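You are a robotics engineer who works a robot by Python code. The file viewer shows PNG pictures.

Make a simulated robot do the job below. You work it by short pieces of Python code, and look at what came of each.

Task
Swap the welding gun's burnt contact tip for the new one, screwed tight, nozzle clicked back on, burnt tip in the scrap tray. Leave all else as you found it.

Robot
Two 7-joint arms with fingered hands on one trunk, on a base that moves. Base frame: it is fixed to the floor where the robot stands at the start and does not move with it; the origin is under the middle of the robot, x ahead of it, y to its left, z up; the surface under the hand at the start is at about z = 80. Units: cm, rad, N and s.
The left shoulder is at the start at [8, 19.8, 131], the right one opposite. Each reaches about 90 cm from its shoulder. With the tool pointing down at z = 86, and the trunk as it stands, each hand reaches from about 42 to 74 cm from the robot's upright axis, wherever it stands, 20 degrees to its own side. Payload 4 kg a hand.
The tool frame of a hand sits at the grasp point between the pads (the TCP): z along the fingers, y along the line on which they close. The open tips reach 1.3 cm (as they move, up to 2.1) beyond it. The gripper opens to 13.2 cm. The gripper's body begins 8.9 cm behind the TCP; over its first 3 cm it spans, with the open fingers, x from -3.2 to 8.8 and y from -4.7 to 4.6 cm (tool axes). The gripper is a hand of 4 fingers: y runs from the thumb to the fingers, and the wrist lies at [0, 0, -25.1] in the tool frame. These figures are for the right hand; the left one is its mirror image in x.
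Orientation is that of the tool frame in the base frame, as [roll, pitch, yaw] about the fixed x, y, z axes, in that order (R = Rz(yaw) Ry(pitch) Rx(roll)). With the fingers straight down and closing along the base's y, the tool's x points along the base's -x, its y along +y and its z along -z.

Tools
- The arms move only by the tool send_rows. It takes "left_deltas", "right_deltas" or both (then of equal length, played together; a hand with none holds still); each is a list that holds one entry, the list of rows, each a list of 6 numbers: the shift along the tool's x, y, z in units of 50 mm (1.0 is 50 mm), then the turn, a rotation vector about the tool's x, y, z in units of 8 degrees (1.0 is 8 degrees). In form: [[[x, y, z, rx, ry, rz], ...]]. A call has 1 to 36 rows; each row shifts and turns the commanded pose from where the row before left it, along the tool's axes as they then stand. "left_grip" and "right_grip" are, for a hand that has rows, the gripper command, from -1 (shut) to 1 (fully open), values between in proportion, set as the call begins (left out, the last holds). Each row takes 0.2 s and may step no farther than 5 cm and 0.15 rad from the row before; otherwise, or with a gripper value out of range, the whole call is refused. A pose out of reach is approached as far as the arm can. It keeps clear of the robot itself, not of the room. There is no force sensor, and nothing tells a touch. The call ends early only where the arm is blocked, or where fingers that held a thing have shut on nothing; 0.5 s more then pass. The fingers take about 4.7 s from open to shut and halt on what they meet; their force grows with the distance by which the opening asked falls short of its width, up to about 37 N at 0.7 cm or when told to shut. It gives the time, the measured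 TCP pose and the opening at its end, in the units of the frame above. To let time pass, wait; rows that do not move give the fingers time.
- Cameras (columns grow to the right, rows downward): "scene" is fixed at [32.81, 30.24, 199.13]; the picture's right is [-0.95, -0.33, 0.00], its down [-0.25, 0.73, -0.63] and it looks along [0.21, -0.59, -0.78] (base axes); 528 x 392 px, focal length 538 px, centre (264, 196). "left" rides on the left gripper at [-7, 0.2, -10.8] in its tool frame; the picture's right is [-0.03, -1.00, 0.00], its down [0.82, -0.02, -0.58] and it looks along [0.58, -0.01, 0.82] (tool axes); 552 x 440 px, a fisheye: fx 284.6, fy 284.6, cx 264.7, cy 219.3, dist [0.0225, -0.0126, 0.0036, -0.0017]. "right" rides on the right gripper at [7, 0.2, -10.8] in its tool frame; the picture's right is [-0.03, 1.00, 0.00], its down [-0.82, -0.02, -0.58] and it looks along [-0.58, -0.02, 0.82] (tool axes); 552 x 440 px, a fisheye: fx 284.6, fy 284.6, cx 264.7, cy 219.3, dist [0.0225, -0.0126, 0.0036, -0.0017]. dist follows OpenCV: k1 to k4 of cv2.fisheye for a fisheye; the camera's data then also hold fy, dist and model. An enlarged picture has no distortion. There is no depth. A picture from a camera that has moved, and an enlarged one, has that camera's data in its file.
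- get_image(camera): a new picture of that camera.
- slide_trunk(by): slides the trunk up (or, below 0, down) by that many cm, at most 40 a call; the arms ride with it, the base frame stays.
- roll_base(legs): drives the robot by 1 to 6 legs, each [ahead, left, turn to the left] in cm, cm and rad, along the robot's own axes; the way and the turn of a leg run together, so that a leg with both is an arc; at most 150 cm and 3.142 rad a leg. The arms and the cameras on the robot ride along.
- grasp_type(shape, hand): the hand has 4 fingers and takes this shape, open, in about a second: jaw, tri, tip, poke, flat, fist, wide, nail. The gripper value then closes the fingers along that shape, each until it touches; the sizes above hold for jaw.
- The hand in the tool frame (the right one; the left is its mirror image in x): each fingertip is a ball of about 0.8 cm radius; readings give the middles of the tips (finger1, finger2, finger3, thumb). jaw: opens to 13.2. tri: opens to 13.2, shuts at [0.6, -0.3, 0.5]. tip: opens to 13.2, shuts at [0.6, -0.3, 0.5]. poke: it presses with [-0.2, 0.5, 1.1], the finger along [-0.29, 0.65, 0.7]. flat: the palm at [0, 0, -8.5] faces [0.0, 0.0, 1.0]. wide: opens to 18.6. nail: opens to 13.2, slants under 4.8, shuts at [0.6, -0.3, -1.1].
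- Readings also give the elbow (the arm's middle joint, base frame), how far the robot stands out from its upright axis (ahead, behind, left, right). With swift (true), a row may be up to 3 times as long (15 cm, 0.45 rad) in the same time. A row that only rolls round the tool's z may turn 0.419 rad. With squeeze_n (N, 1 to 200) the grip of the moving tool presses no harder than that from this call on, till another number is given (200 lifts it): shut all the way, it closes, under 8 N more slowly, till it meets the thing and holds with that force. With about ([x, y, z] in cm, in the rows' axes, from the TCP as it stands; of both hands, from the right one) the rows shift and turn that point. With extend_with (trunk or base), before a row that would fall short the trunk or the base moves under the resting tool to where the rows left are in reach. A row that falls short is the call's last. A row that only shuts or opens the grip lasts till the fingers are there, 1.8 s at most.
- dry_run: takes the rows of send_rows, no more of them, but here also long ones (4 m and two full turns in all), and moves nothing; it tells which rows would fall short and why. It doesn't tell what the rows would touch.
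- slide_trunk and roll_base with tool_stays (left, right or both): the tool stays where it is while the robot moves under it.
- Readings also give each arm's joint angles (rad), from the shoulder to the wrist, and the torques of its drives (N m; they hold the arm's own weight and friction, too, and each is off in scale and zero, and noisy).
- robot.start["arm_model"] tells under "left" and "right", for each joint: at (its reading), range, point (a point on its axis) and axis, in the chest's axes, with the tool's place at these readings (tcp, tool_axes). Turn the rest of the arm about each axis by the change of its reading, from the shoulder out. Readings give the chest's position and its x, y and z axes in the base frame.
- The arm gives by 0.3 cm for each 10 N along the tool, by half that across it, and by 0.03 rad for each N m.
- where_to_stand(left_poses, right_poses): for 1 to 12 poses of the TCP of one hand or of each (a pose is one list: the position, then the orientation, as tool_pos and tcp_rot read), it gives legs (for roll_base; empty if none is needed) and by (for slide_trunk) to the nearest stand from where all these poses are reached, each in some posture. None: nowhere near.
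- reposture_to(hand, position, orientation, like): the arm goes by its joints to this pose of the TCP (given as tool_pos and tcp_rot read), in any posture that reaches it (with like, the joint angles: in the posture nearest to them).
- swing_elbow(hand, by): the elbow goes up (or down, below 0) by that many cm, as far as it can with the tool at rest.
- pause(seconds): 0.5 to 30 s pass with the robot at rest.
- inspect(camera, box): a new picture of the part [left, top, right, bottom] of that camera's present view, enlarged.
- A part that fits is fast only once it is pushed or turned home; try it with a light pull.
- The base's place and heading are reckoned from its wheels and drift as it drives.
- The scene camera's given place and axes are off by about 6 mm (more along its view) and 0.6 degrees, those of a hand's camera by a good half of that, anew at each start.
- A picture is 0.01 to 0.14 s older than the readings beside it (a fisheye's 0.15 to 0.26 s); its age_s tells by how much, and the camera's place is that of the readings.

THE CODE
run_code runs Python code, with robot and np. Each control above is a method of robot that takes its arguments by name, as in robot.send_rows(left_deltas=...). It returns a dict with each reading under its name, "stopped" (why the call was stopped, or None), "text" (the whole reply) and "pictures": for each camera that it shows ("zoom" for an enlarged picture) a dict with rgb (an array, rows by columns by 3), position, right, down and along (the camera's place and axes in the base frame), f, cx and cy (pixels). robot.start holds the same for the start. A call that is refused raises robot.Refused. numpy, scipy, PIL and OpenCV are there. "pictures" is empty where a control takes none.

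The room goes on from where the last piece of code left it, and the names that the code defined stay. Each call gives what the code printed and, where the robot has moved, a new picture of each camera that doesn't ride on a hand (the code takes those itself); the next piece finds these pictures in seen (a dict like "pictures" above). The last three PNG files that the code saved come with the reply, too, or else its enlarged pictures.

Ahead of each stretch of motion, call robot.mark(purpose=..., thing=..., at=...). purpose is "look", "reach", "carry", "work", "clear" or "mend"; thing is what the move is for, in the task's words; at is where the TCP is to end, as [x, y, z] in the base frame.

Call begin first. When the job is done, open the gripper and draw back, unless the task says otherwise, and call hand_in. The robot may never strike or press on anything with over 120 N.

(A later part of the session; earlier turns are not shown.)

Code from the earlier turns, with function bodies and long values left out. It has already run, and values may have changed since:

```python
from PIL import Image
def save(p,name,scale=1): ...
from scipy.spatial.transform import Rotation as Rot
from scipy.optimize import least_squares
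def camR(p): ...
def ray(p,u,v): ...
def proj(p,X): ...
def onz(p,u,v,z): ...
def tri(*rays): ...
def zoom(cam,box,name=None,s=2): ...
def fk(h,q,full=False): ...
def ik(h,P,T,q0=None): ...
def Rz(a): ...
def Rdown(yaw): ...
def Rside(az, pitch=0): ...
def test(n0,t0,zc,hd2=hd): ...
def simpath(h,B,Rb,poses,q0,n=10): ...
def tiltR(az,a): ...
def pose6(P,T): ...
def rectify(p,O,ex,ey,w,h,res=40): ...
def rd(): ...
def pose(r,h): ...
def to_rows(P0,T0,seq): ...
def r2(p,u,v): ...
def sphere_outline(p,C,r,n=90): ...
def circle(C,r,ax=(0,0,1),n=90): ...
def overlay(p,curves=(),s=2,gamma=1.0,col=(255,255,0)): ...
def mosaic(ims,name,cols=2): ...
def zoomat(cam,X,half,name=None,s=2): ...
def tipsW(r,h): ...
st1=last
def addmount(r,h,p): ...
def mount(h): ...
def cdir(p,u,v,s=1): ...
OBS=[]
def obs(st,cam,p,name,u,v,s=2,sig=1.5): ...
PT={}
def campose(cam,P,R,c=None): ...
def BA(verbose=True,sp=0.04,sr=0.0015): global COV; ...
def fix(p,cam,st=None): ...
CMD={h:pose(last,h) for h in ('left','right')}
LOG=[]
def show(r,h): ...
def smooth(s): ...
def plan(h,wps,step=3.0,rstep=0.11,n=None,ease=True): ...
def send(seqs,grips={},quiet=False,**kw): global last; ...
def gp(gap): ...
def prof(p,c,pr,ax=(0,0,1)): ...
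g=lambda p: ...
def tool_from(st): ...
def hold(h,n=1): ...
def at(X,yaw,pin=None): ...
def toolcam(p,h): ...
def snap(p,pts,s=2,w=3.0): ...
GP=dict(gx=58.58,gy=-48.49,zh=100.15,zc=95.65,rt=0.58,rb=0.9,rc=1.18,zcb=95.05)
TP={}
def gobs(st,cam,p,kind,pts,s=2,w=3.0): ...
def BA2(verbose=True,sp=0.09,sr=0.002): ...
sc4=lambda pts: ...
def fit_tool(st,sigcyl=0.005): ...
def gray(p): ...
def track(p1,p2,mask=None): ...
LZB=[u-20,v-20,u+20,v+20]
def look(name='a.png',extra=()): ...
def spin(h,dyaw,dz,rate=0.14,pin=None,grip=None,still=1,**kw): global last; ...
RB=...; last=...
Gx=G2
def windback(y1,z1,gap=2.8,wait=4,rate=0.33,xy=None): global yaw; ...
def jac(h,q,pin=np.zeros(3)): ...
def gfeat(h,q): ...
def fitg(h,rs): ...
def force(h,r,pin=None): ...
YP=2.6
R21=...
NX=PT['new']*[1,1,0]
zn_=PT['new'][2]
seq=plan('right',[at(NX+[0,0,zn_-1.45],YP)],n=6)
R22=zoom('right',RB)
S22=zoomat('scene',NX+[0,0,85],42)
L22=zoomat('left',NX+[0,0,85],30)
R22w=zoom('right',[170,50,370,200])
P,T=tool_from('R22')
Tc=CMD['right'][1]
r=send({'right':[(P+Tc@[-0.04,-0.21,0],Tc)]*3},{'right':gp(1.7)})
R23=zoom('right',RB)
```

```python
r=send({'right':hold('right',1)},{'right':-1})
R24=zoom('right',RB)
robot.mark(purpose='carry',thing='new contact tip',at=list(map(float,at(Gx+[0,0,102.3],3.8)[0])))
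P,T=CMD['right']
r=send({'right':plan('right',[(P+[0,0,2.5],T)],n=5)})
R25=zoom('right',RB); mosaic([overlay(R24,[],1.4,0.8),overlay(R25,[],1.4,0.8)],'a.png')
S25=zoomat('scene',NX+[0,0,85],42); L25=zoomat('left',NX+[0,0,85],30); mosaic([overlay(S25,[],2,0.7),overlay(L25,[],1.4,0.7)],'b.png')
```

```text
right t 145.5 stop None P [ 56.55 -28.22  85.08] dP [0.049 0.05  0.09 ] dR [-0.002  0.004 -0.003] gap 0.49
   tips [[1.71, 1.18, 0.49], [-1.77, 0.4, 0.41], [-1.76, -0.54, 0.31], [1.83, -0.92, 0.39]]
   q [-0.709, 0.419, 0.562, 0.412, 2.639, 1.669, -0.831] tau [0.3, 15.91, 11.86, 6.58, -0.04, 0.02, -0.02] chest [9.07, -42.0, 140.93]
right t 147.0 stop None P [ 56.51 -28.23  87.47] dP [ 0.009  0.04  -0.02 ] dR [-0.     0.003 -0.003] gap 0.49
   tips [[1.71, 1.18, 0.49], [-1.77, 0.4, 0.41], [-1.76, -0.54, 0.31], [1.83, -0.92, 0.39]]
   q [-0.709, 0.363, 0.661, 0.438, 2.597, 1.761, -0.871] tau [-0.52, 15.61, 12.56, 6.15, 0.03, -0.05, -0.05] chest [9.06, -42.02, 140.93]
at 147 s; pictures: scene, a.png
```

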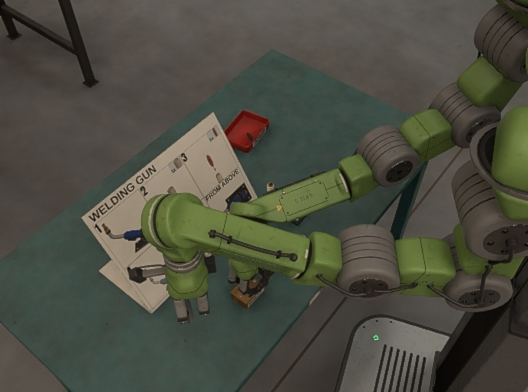

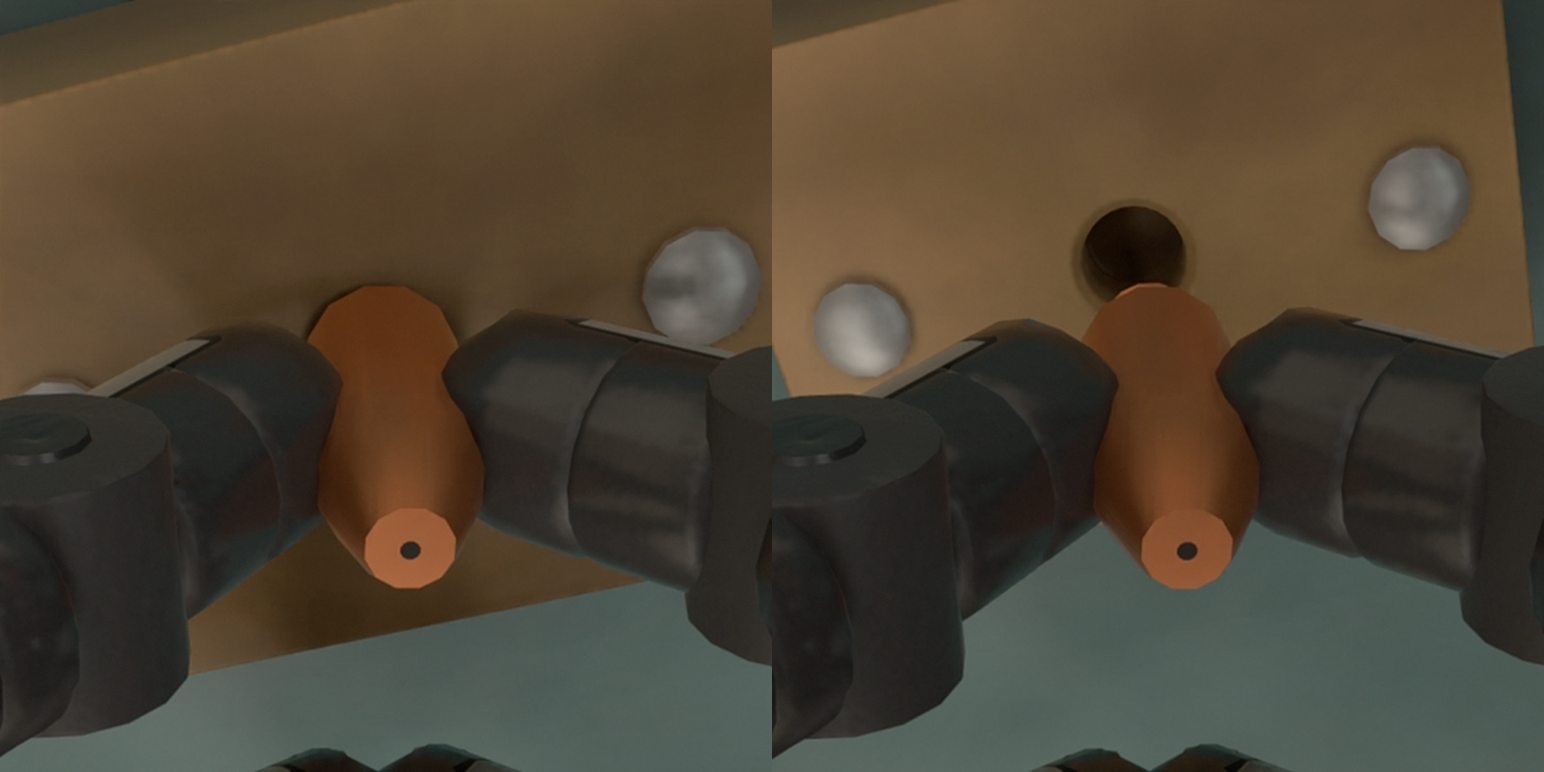

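```python
overlay(R25,[],2,0.8).save('a.png'); Image.open('b.png').save('d.png')
```

```text
at 147 s; pictures: a.png
```

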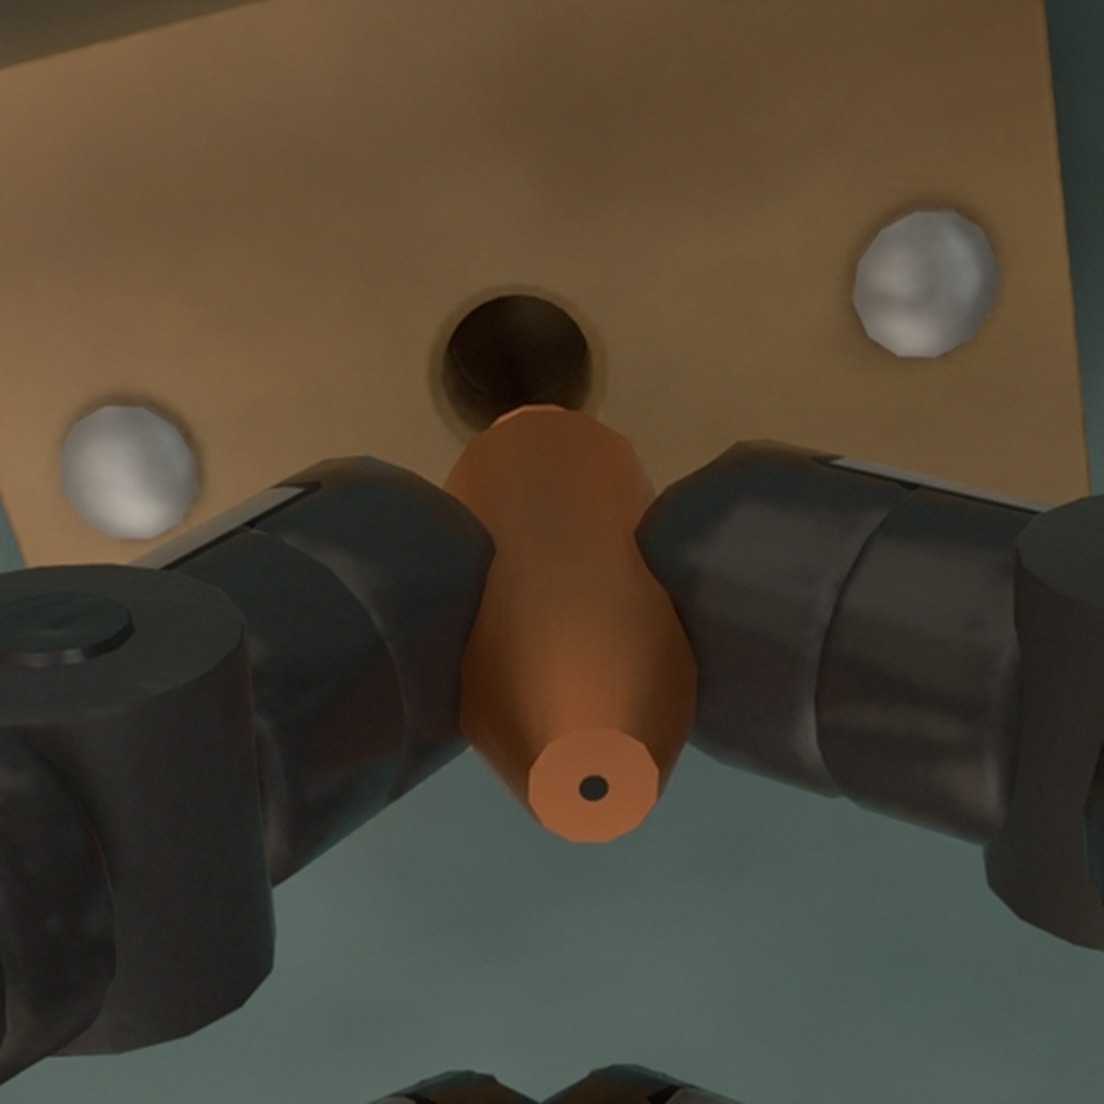

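View /workdir/runs/start0/b.png

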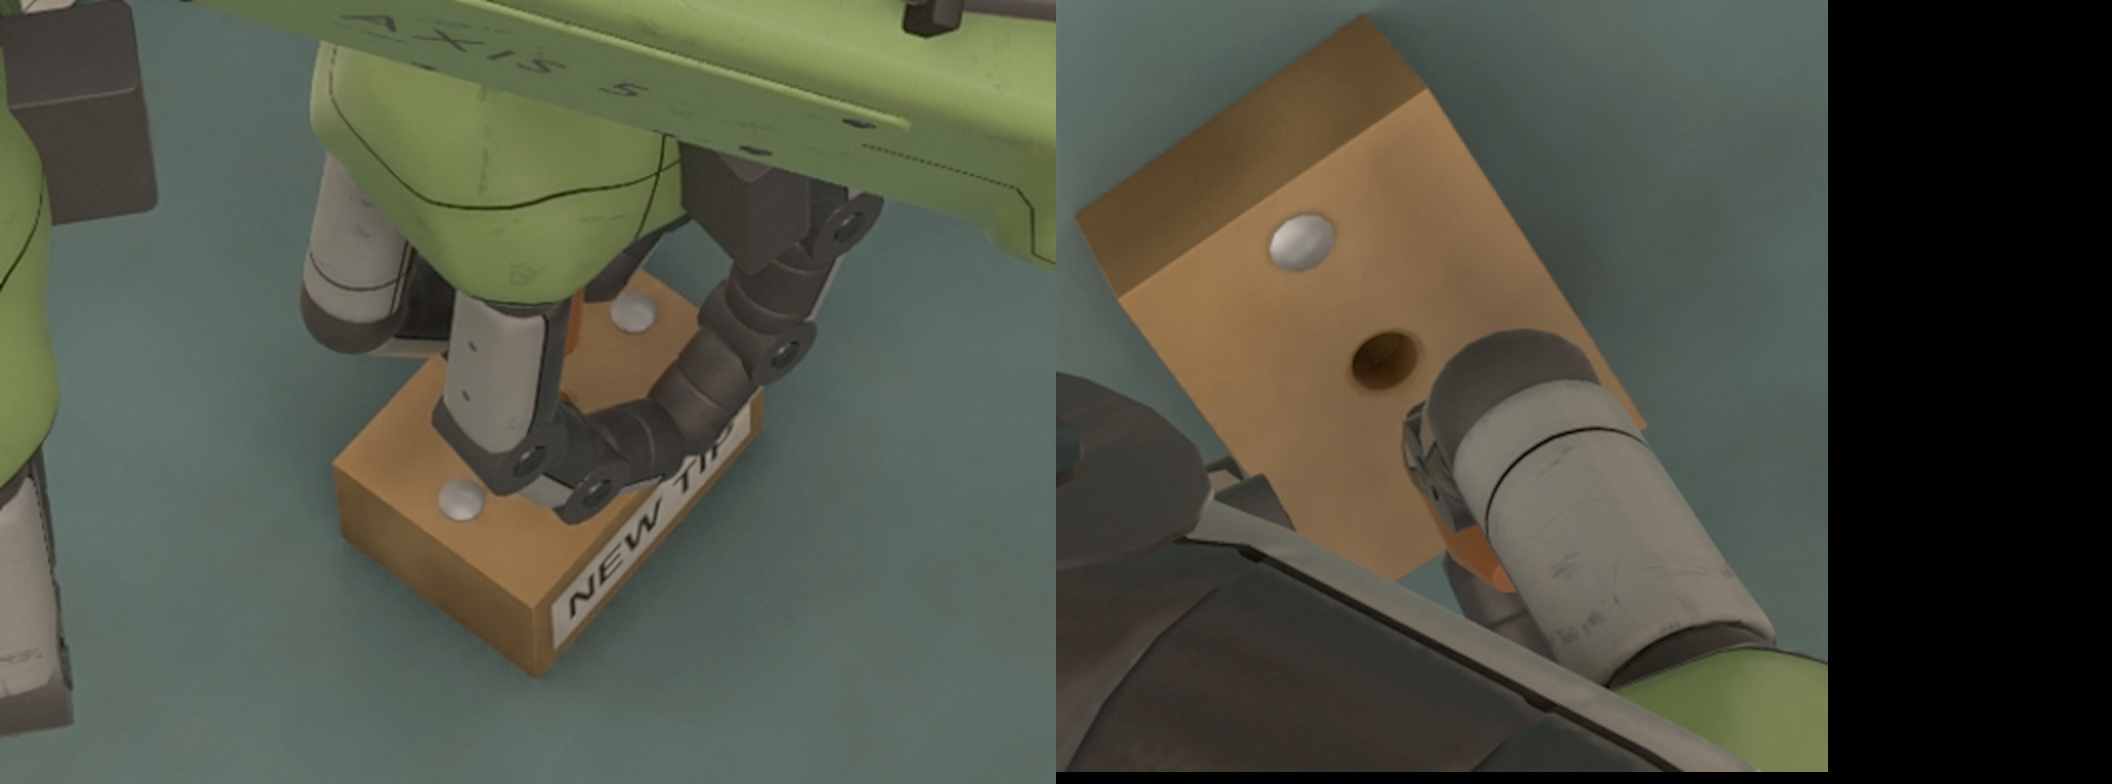

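```python
def fit_tip(p,top,verts,ztop=-1.08):
    tc=toolcam(p,'right'); o,d=r2(tc,*top); A=o+d*(ztop-o[2])/d[2]; D=np.array([r2(tc,*v)[1] for v in verts])
    def f(x):
        ax=np.r_[x,1.]; ax/=np.linalg.norm(ax); S=A+3.02*ax; X=o+D*(((S-o)@ax)/(D@ax))[:,None]
        return np.linalg.norm(X-S,axis=1)-0.6
    s=least_squares(f,[0,0]); ax=np.r_[s.x,1.]; ax/=np.linalg.norm(ax); print('top',A,'axis',ax,'res',s.fun); return A,ax
_,ax0=fit_tip(R23,(528,751),[(421,481),(448,432),(497,403),(555,404),(606,434),(633,484)],-0.98)
A,ax=fit_tip(R25,(593.5,788),[(469,443),(515,409),(574,407),(625,435)])
def align(ax):
    v=np.cross(ax,[0,0,1.]); return Rot.from_rotvec(v/np.linalg.norm(v)*np.arcsin(np.linalg.norm(v))).as_matrix()
Gx=np.array([GP['gx'],GP['gy'],0]); ZH=GP['zh']
YI=3.85; TI=Rdown(YI)@align(ax); print(TI@ax)
SB=A+3.65*ax
P,T=CMD['right']; end=Gx+[0,0,ZH+0.9]-TI@SB
wps=[([56.8,-33,99],Rdown(3.1)),([57.2,-42.5,105],Rdown(3.55)@align(ax)),(end+[0,0.7,1.3],TI),(end,TI)]
seq=plan('right',wps,step=2.0,n=18); seq+=[seq[-1]]*2
print(np.array([s[0]+s[1]@SB for s in seq])[-10:])
more=[(Gx+[0,0,ZH-0.2]-Rdown(y)@align(ax)@SB,Rdown(y)@align(ax)) for y in np.linspace(YI,-2,12)]
d=robot.dry_run(right_deltas=[to_rows(*CMD['right'],seq+more)]); print(d['text'])
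```

```text
top [ 1.788 -0.058 -0.98 ] axis [0.002 0.003 1.   ] res [-0.     0.001  0.003 -0.004 -0.002  0.004]
top [ 1.646  0.235 -1.08 ] axis [ 0.054 -0.054  0.997] res [-0.011  0.012  0.002 -0.007]
[ 0. -0. -1.]
[[ 58.858 -38.985 101.554]
 [ 58.858 -40.983 102.249]
 [ 58.806 -42.853 102.362]
 [ 58.737 -44.824 102.38 ]
 [ 58.663 -46.488 102.389]
 [ 58.598 -47.568 102.393]
 [ 58.583 -48.155 101.917]
 [ 58.583 -48.454 101.093]
 [ 58.583 -48.454 101.093]
 [ 58.583 -48.454 101.093]]
every row is in reach
right fingertips at the last pose, as now bent (base frame): [[59.5, -48.8, 102.1], [57.3, -51.7, 102.3], [56.5, -51.3, 102.4], [57.6, -47.9, 102.1]]
at 147 s; pictures: scene
```

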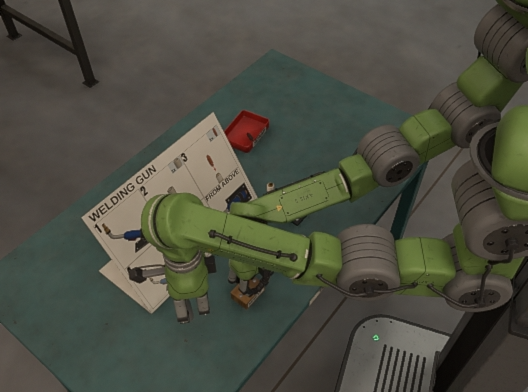

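```python
r=send({'right':seq}); yaw=YI
R26=zoom('right',RB); addmount(r,'right',R26); overlay(R26,[],2,0.8).save('a.png')
L26=zoom('left',LZB); overlay(L26,[],2,0.7).save('b.png')
S26=zoom('scene',[227,153,315,218]); overlay(S26,[],5,0.7).crop((900,400,1800,1500)).save('c.png')
```

```text
right t 151.5 stop None P [ 57.16 -49.44 103.76] dP [-0.014 -0.015  0.018] dR [ 0.002 -0.    -0.005] gap 0.49
   tips [[1.78, 1.04, 0.55], [-1.77, 0.4, 0.41], [-1.76, -0.54, 0.31], [1.83, -0.92, 0.39]]
   q [-0.347, -0.272, 1.665, 0.422, 2.203, 2.339, -2.822] tau [0.01, 10.88, 13.0, 6.28, -0.08, 0.02, -0.1] chest [8.94, -42.13, 140.66]
at 152 s; pictures: scene, a.png, b.png, c.png
```

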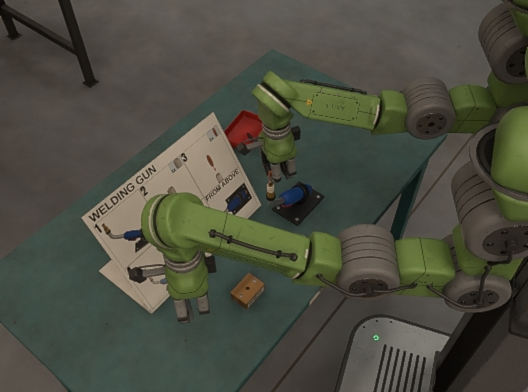

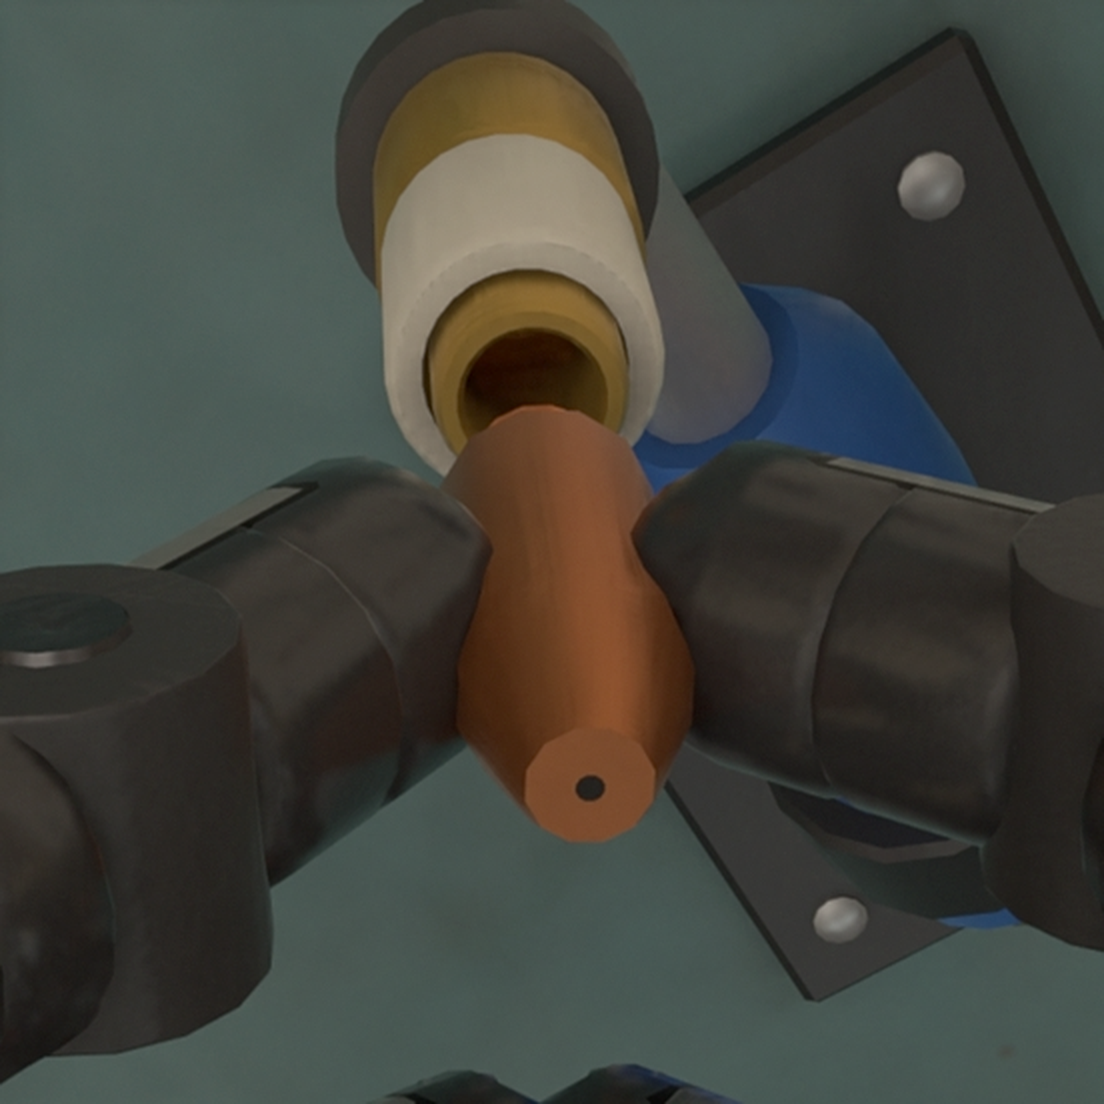

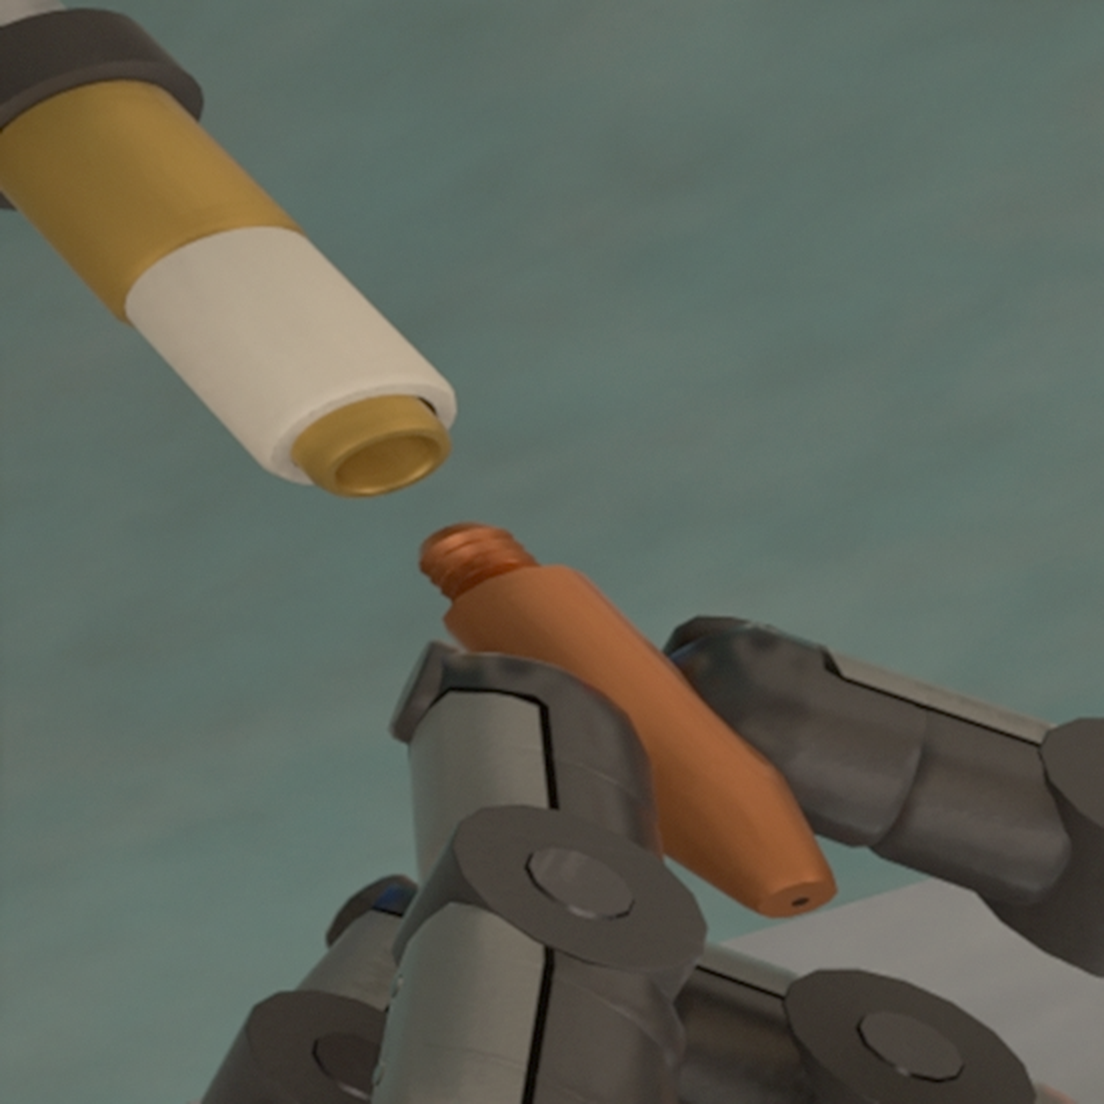

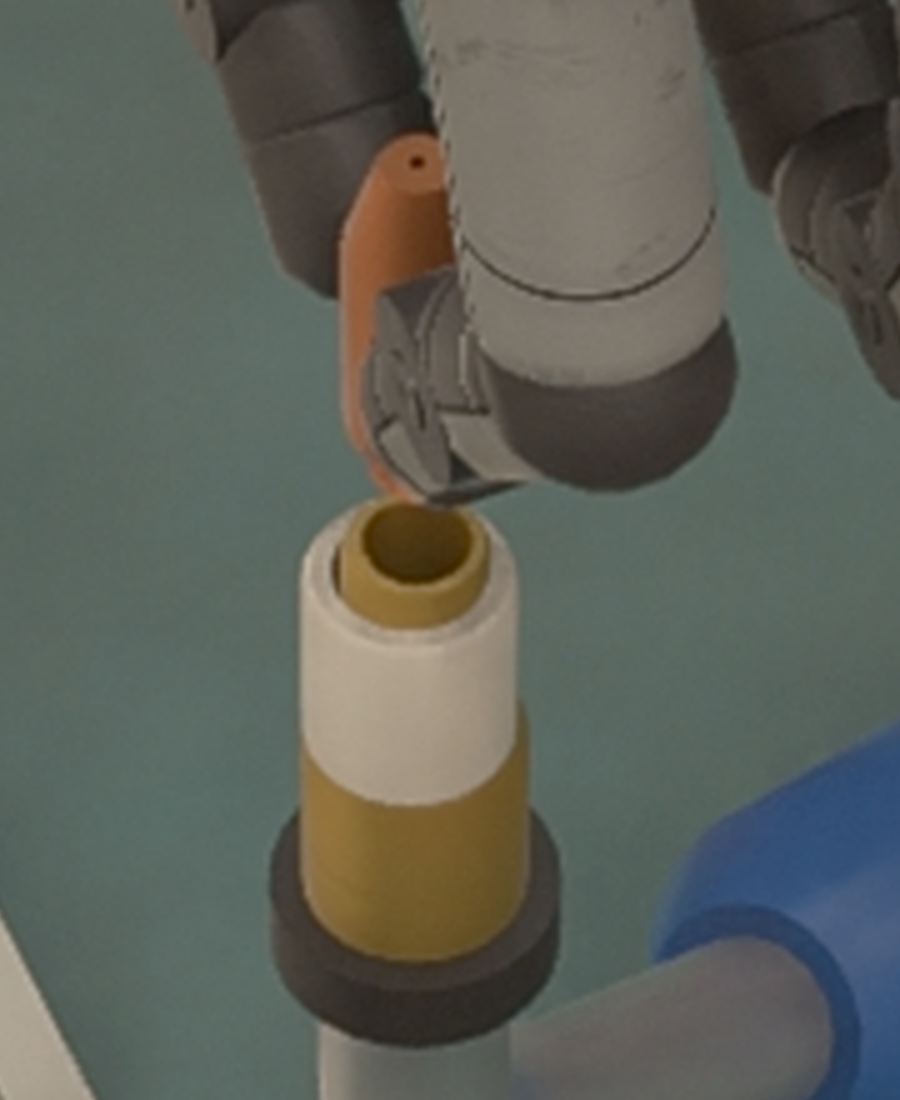

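```python
H=Gx+[0,0,ZH]
def local(p,cam,uv,s,X=None,st=None):
    X=H if X is None else X
    f=fix(p,cam,st); o,d=ray(f,(uv[0]+.5)/s-.5,(uv[1]+.5)/s-.5); f['position']=X-d*((X-o)@d); return f
fR=local(R26,'right',(533.5,397),2); fL=local(L26,'left',(386,461),2); fS=local(S26,'scene',(1318,943),5)
top,e=tri(r2(fR,590,788),r2(fL,800,901),ray(fS,1317.5/5-.5,562.5/5-.5)); print(top-H,e)
# axis from the outlines
ptsL=snap(L26,[(600,592),(640,633),(700,695),(750,747)]); shL=snap(L26,[(462,596),(490,580),(525,568),(555,566)],w=1.5)
shR=[(466,443),(512,409),(571,407),(622,435)]; ptsS=snap(S26,[(1240,680),(1241,740),(1241,790)],s=5,w=2)
def f(x):
    a=np.r_[x,-1.];a/=np.linalg.norm(a); res=[]; S=top+3.02*a
    for fc,pts in ((fL,ptsL),(fS,ptsS)):
        for u,v in pts:
            o,d=ray(fc,u,v); n=np.cross(d,a); res.append(abs(n@(top-o))/np.linalg.norm(n)-0.59)
    for o,d in [r2(fR,*v) for v in shR]+[ray(fL,*v) for v in shL]:
        X=o+d*((S-o)@a)/(d@a); res.append((np.linalg.norm(X-S)-0.595)*abs(d@a))
    return res
s=least_squares(f,[0,0]); a=np.r_[s.x,-1]; print(a,s.fun,'stub bottom',top+3.6*a-H)
pr=[(0,0.3),(3.02,0.595),(3.55,0.38)]
mosaic([overlay(fc,prof(fc,top,pr,a)+[circle(H,0.45)],1.5,0.7) for fc in (fR,fL)],'a.png')
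```

```text
[-0.009  0.03   4.62 ] [0.02, 0.003, 0.019]
[-0.005  0.002 -1.   ] [-0.009 -0.01  -0.037 -0.016  0.041  0.035  0.035 -0.027 -0.009 -0.013 -0.013  0.003  0.002  0.001 -0.004] stub bottom [-0.025  0.036  1.02 ]
at 152 s; pictures: a.png
```

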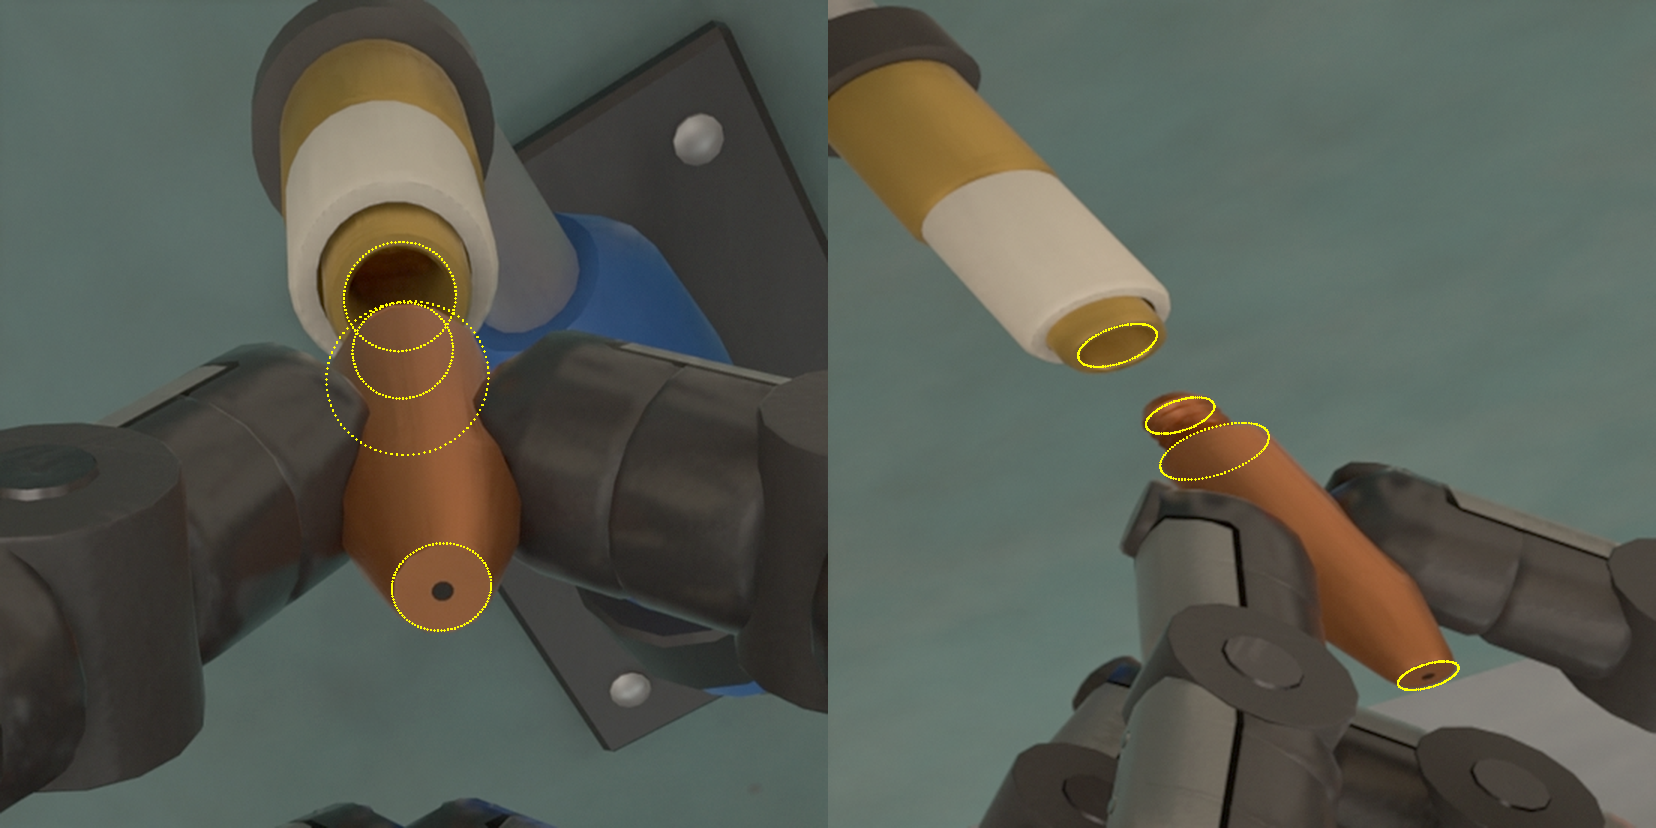

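```python
fitg('right',[robot.start,st1]+[r for h,c,r in LOG if r['right_finger_gap']>2 or r['time_s']>146])
print(force('right',last,SB))
P,T=CMD['right']
seq=plan('right',[(P+[0.02,-0.03,-0.95],T)],n=4)
r=send({'right':seq+[seq[-1]]*2}); print(force('right',r,SB))
V27=look('b.png'); overlay(V27[1],[],2,0.7).save('c.png'); overlay(V27[0],[],2,0.8).save('a.png')
```

```text
right 20 [16.215 15.913 19.532  2.07   0.119  0.047 -0.073  0.024 -0.028  0.028 -0.067] [0.295 0.361 0.287 0.3   0.061 0.071 0.039]
[-0.212 -0.126  0.129  0.035]
right t 153.2 stop None P [ 57.17 -49.4  102.72] dP [-0.024  0.055 -0.072] dR [ 0.002 -0.    -0.005] gap 0.49
   tips [[1.78, 1.04, 0.55], [-1.77, 0.4, 0.41], [-1.76, -0.54, 0.31], [1.83, -0.92, 0.39]]
   q [-0.347, -0.274, 1.625, 0.469, 2.199, 2.344, -2.827] tau [-0.09, 10.62, 12.43, 6.9, -0.07, 0.1, -0.1] chest [8.98, -42.04, 140.34]
[-0.452 -0.083  0.093  0.021]
at 153 s; pictures: scene, b.png, c.png, a.png
```

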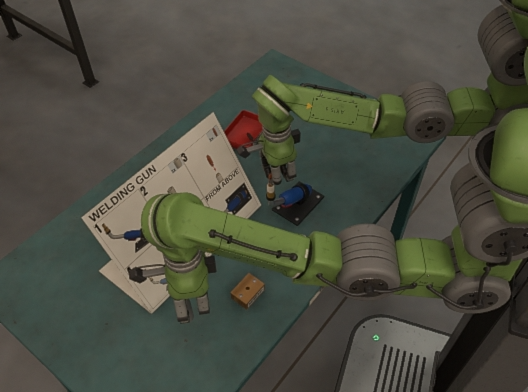

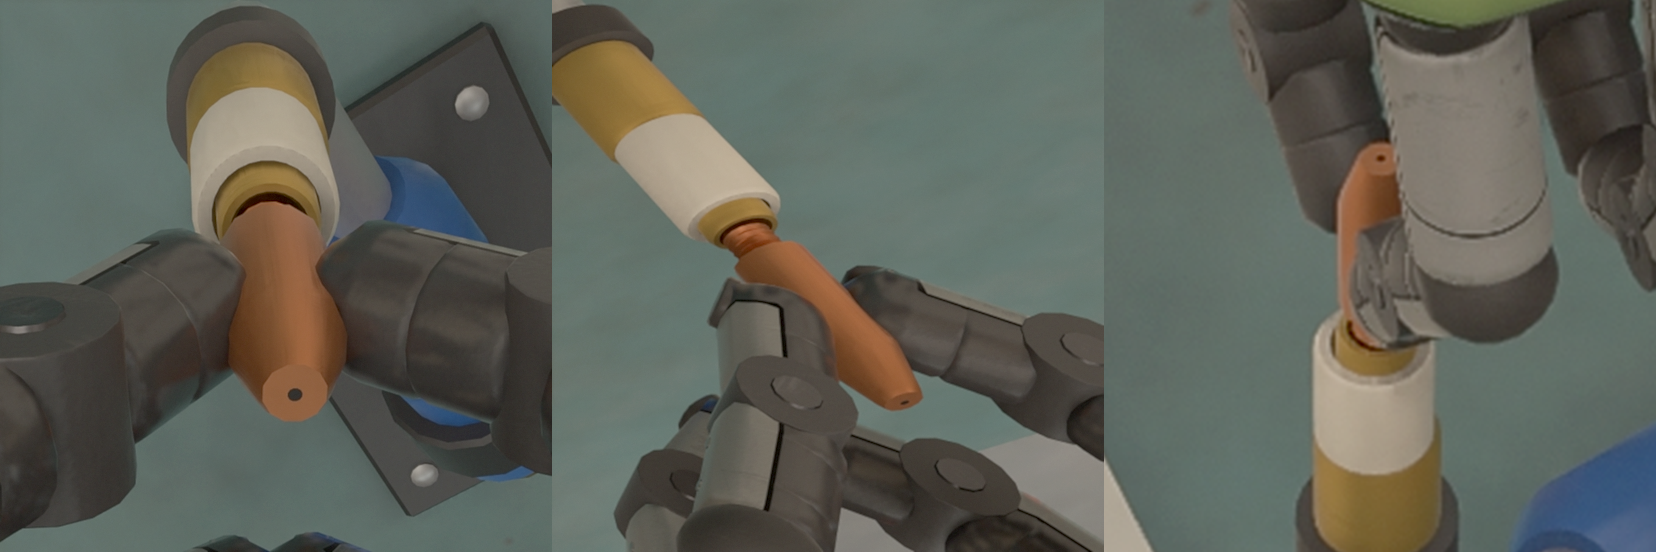

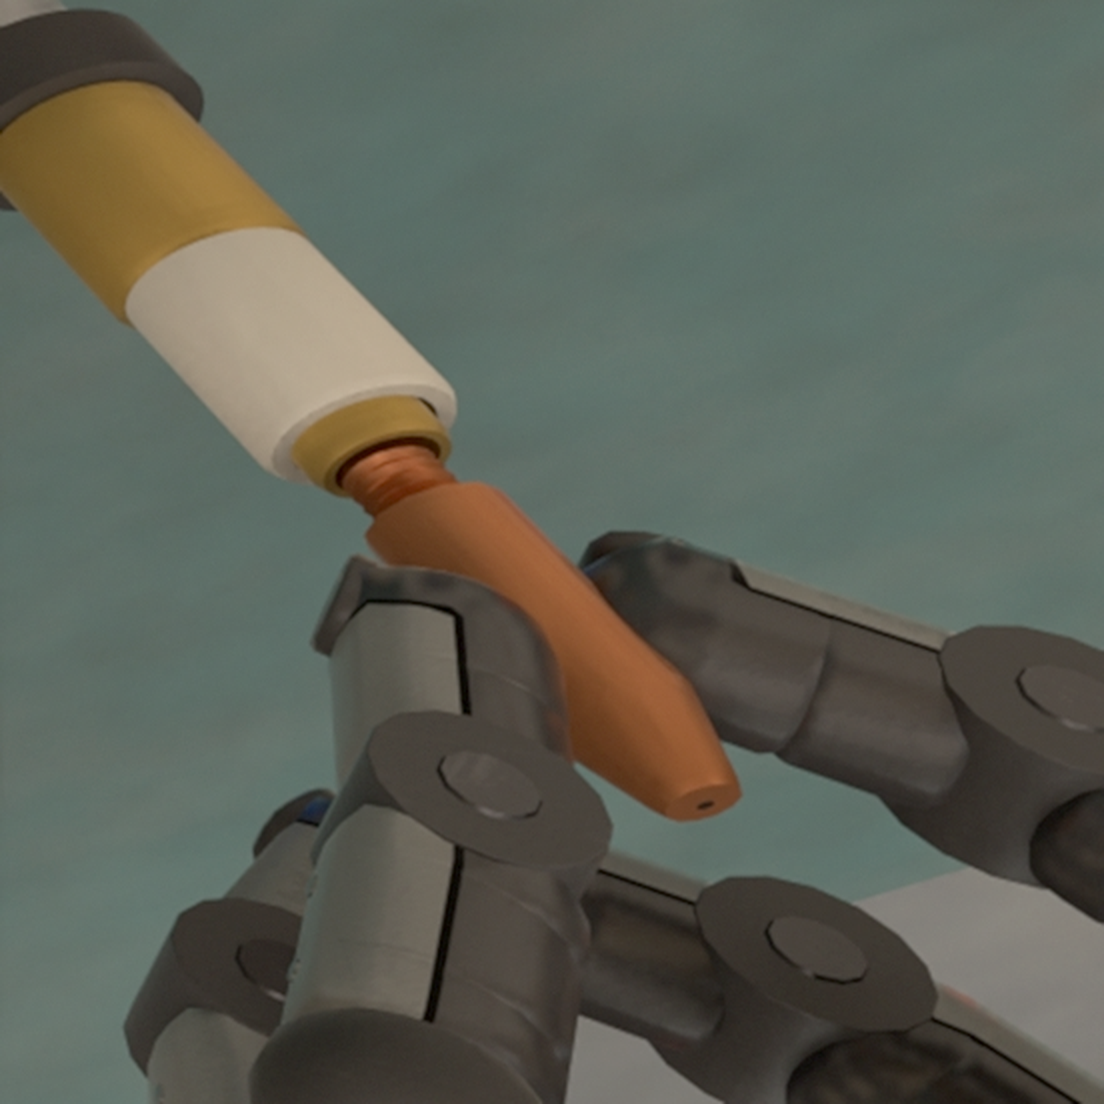

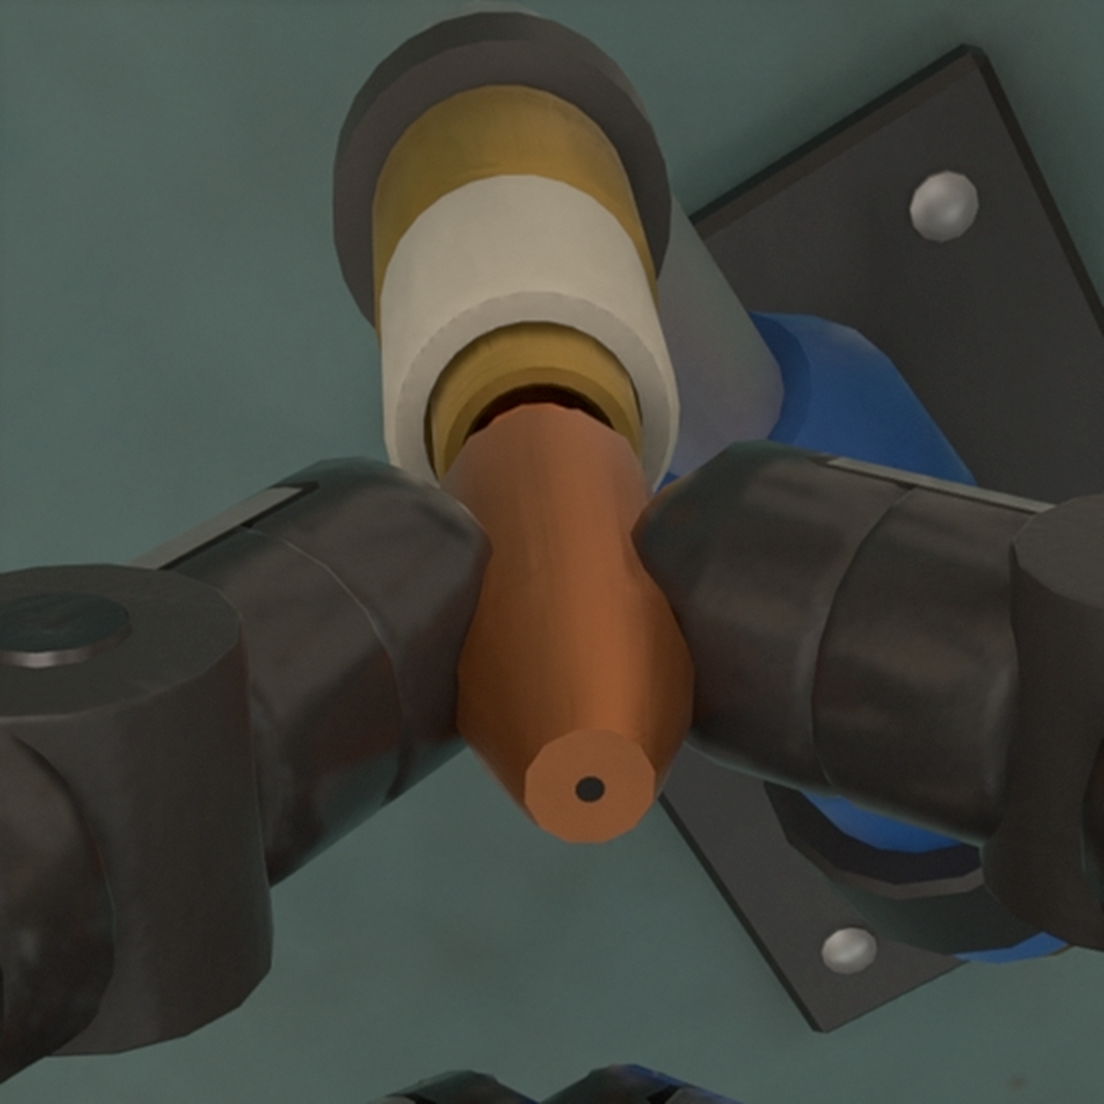

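```python
def screw(dyaw,dz,pin,rate=0.145,still=2,dxy=(0,0)):
    global yaw
    P,T=CMD['right']; C=P+T@pin; n=max(2,int(np.ceil(abs(dyaw)/rate))+1); w=np.ones(n); w[0]=w[-1]=0.5; s=np.cumsum(w)/w.sum()
    seq=[(C+np.array([dxy[0],dxy[1],dz])*k-Rz(dyaw*k)@T@pin,Rz(dyaw*k)@T) for k in s]; seq+=[seq[-1]]*still
    r=send({'right':seq}); yaw+=dyaw; print('   F',force('right',r,pin),'yaw',yaw); return r
P,T=CMD['right']; PIN2=A+1.58*ax
robot.mark(purpose='work',thing='new contact tip',at=list(map(float,at(Gx+[0,0,101.7],-2.0)[0])))
seq=plan('right',[(P+[0,0,-0.3],T)],n=3)
r=send({'right':seq}); F=force('right',r,SB); print(F)
V28=look('a.png')
r=screw(-1.2,-0.025,PIN2)
V29=look('b.png'); overlay(V29[1],[],2,0.7).save('c.png')
```

```text
right t 154.3 stop None P [ 57.24 -49.44 102.54] dP [0.046 0.015 0.048] dR [ 0.002 -0.001 -0.005] gap 0.51
   tips [[1.83, 1.21, 0.43], [-1.77, 0.4, 0.41], [-1.76, -0.54, 0.31], [1.83, -0.92, 0.39]]
   q [-0.347, -0.271, 1.616, 0.473, 2.203, 2.339, -2.82] tau [-0.2, 9.44, 10.92, 5.6, 0.41, 0.21, -0.08] chest [8.87, -42.05, 140.29]
[ 0.451  1.758 -4.195 -0.027]
right t 157.2 stop None P [ 57.28 -47.51 102.54] dP [0.093 0.013 0.073] dR [-0.001  0.    -0.003] gap 0.51
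   tips [[1.78, 1.04, 0.43], [-1.77, 0.4, 0.41], [-1.76, -0.54, 0.31], [1.83, -0.92, 0.39]]
   q [-0.347, -0.136, 1.382, 0.642, 2.101, 2.574, -1.78] tau [0.55, 9.72, 11.56, 5.64, -0.07, 0.04, -0.05] chest [8.97, -41.96, 140.38]
   F [-0.568 -0.712 -2.806  0.007] yaw 2.6500000000000004
at 157 s; pictures: scene, a.png, b.png, c.png
```

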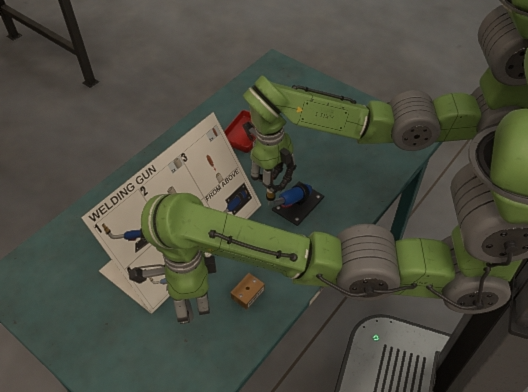

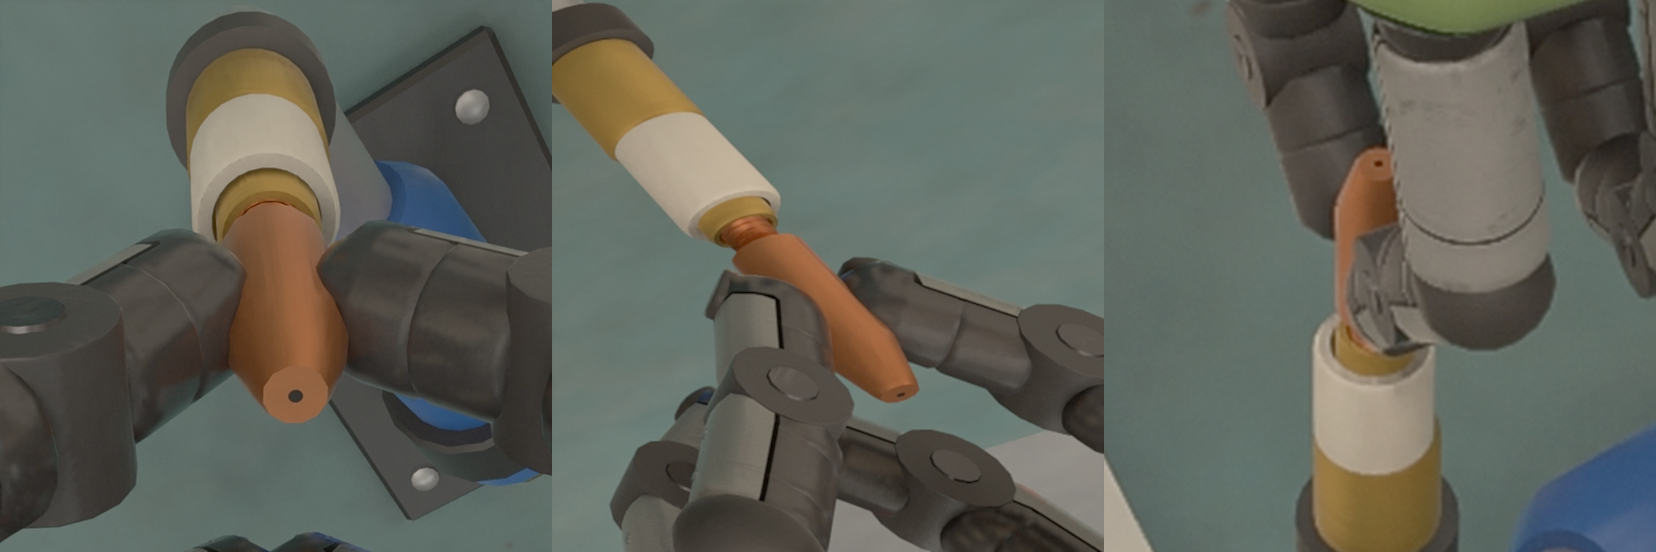

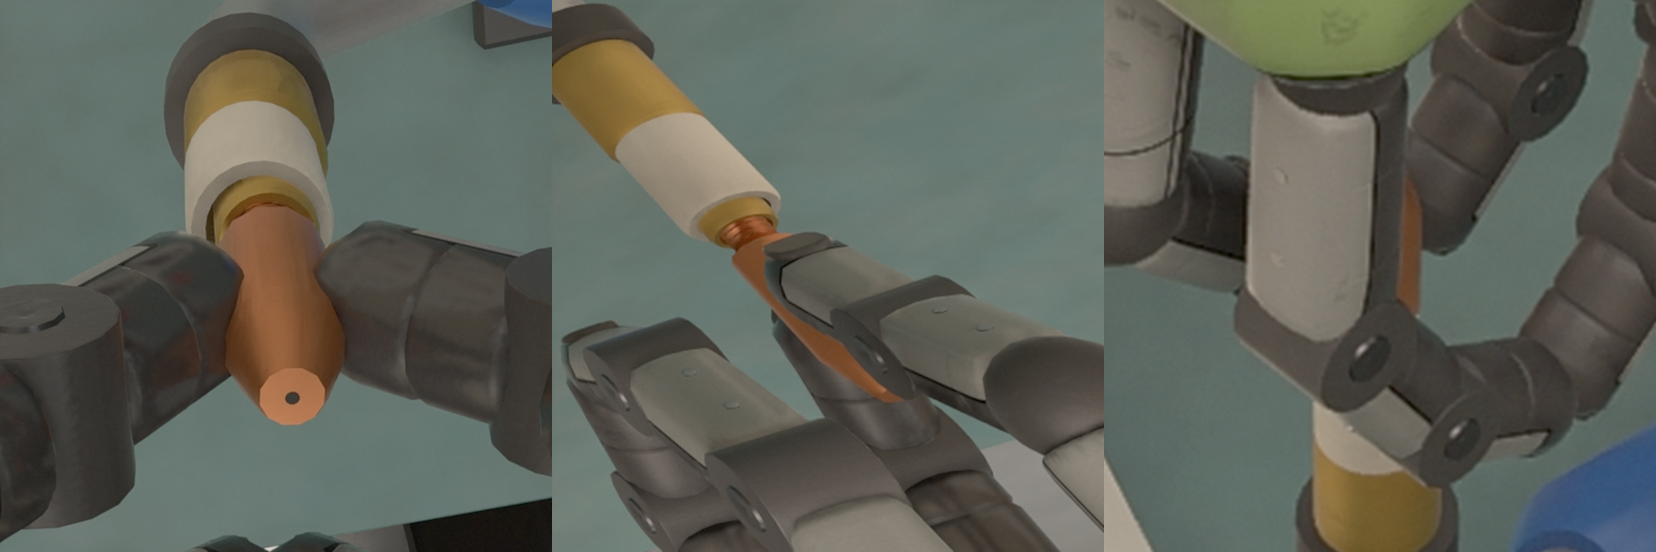

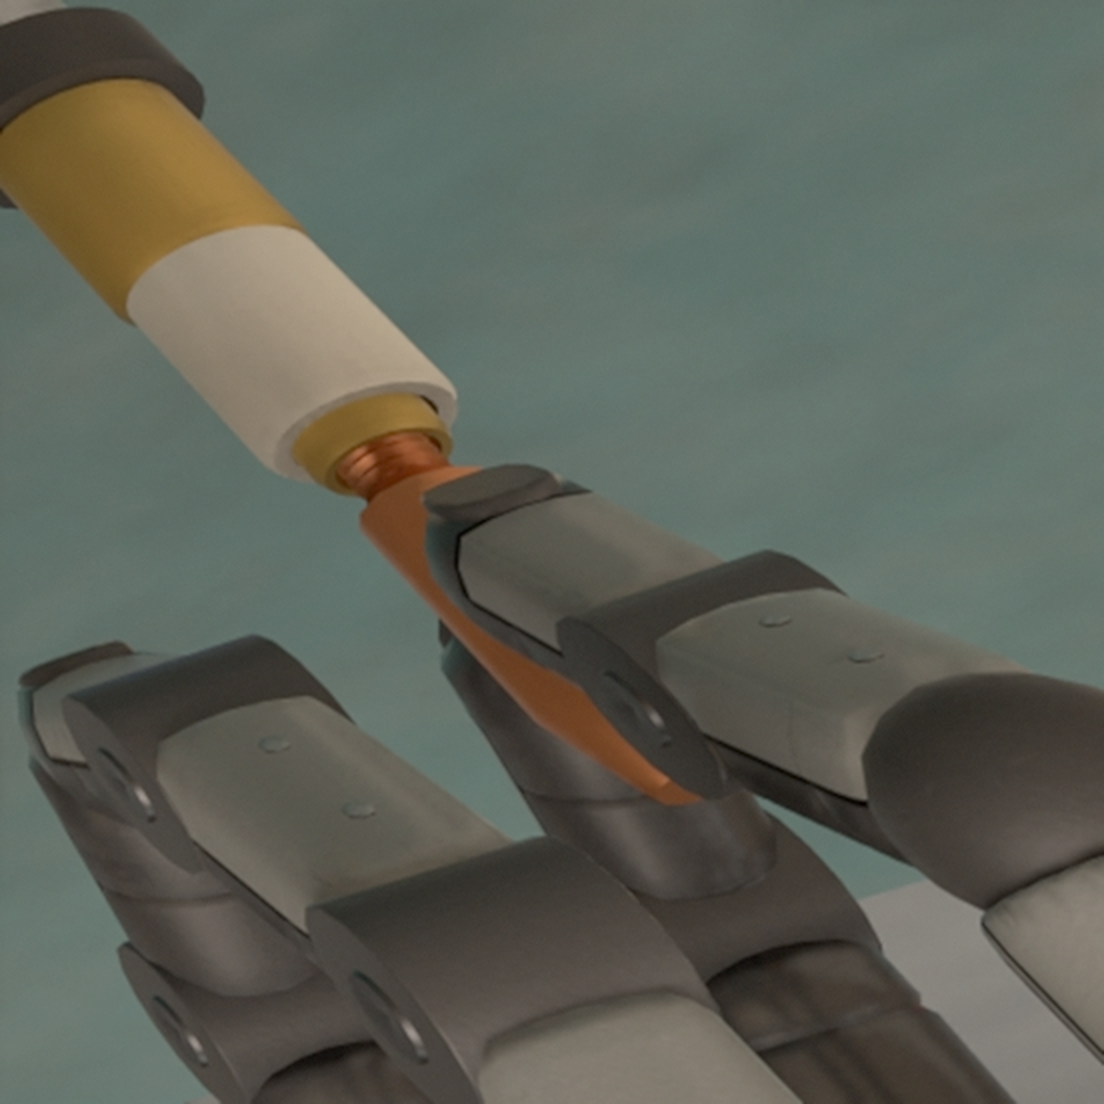

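```python
r=screw(-4.65,-0.13,PIN2)
V30=look('b.png'); overlay(V30[1],[],2,0.7).save('c.png')
```

```text
right t 164.9 stop None P [ 57.76 -49.87 102.48] dP [0.028 0.087 0.143] dR [ 0.006  0.001 -0.003] gap 0.52
   tips [[1.78, 1.04, 0.43], [-1.77, 0.4, 0.41], [-1.76, -0.54, 0.31], [1.83, -0.92, 0.39]]
   q [-0.332, -0.059, 0.937, 1.194, 1.745, 2.885, 2.539] tau [-0.12, 8.97, 9.09, 4.23, 0.08, 0.21, -0.06] chest [8.88, -42.02, 140.91]
   F [ 0.014  0.677 -6.111 -0.037] yaw -2.0
at 165 s; pictures: scene, b.png, c.png
```

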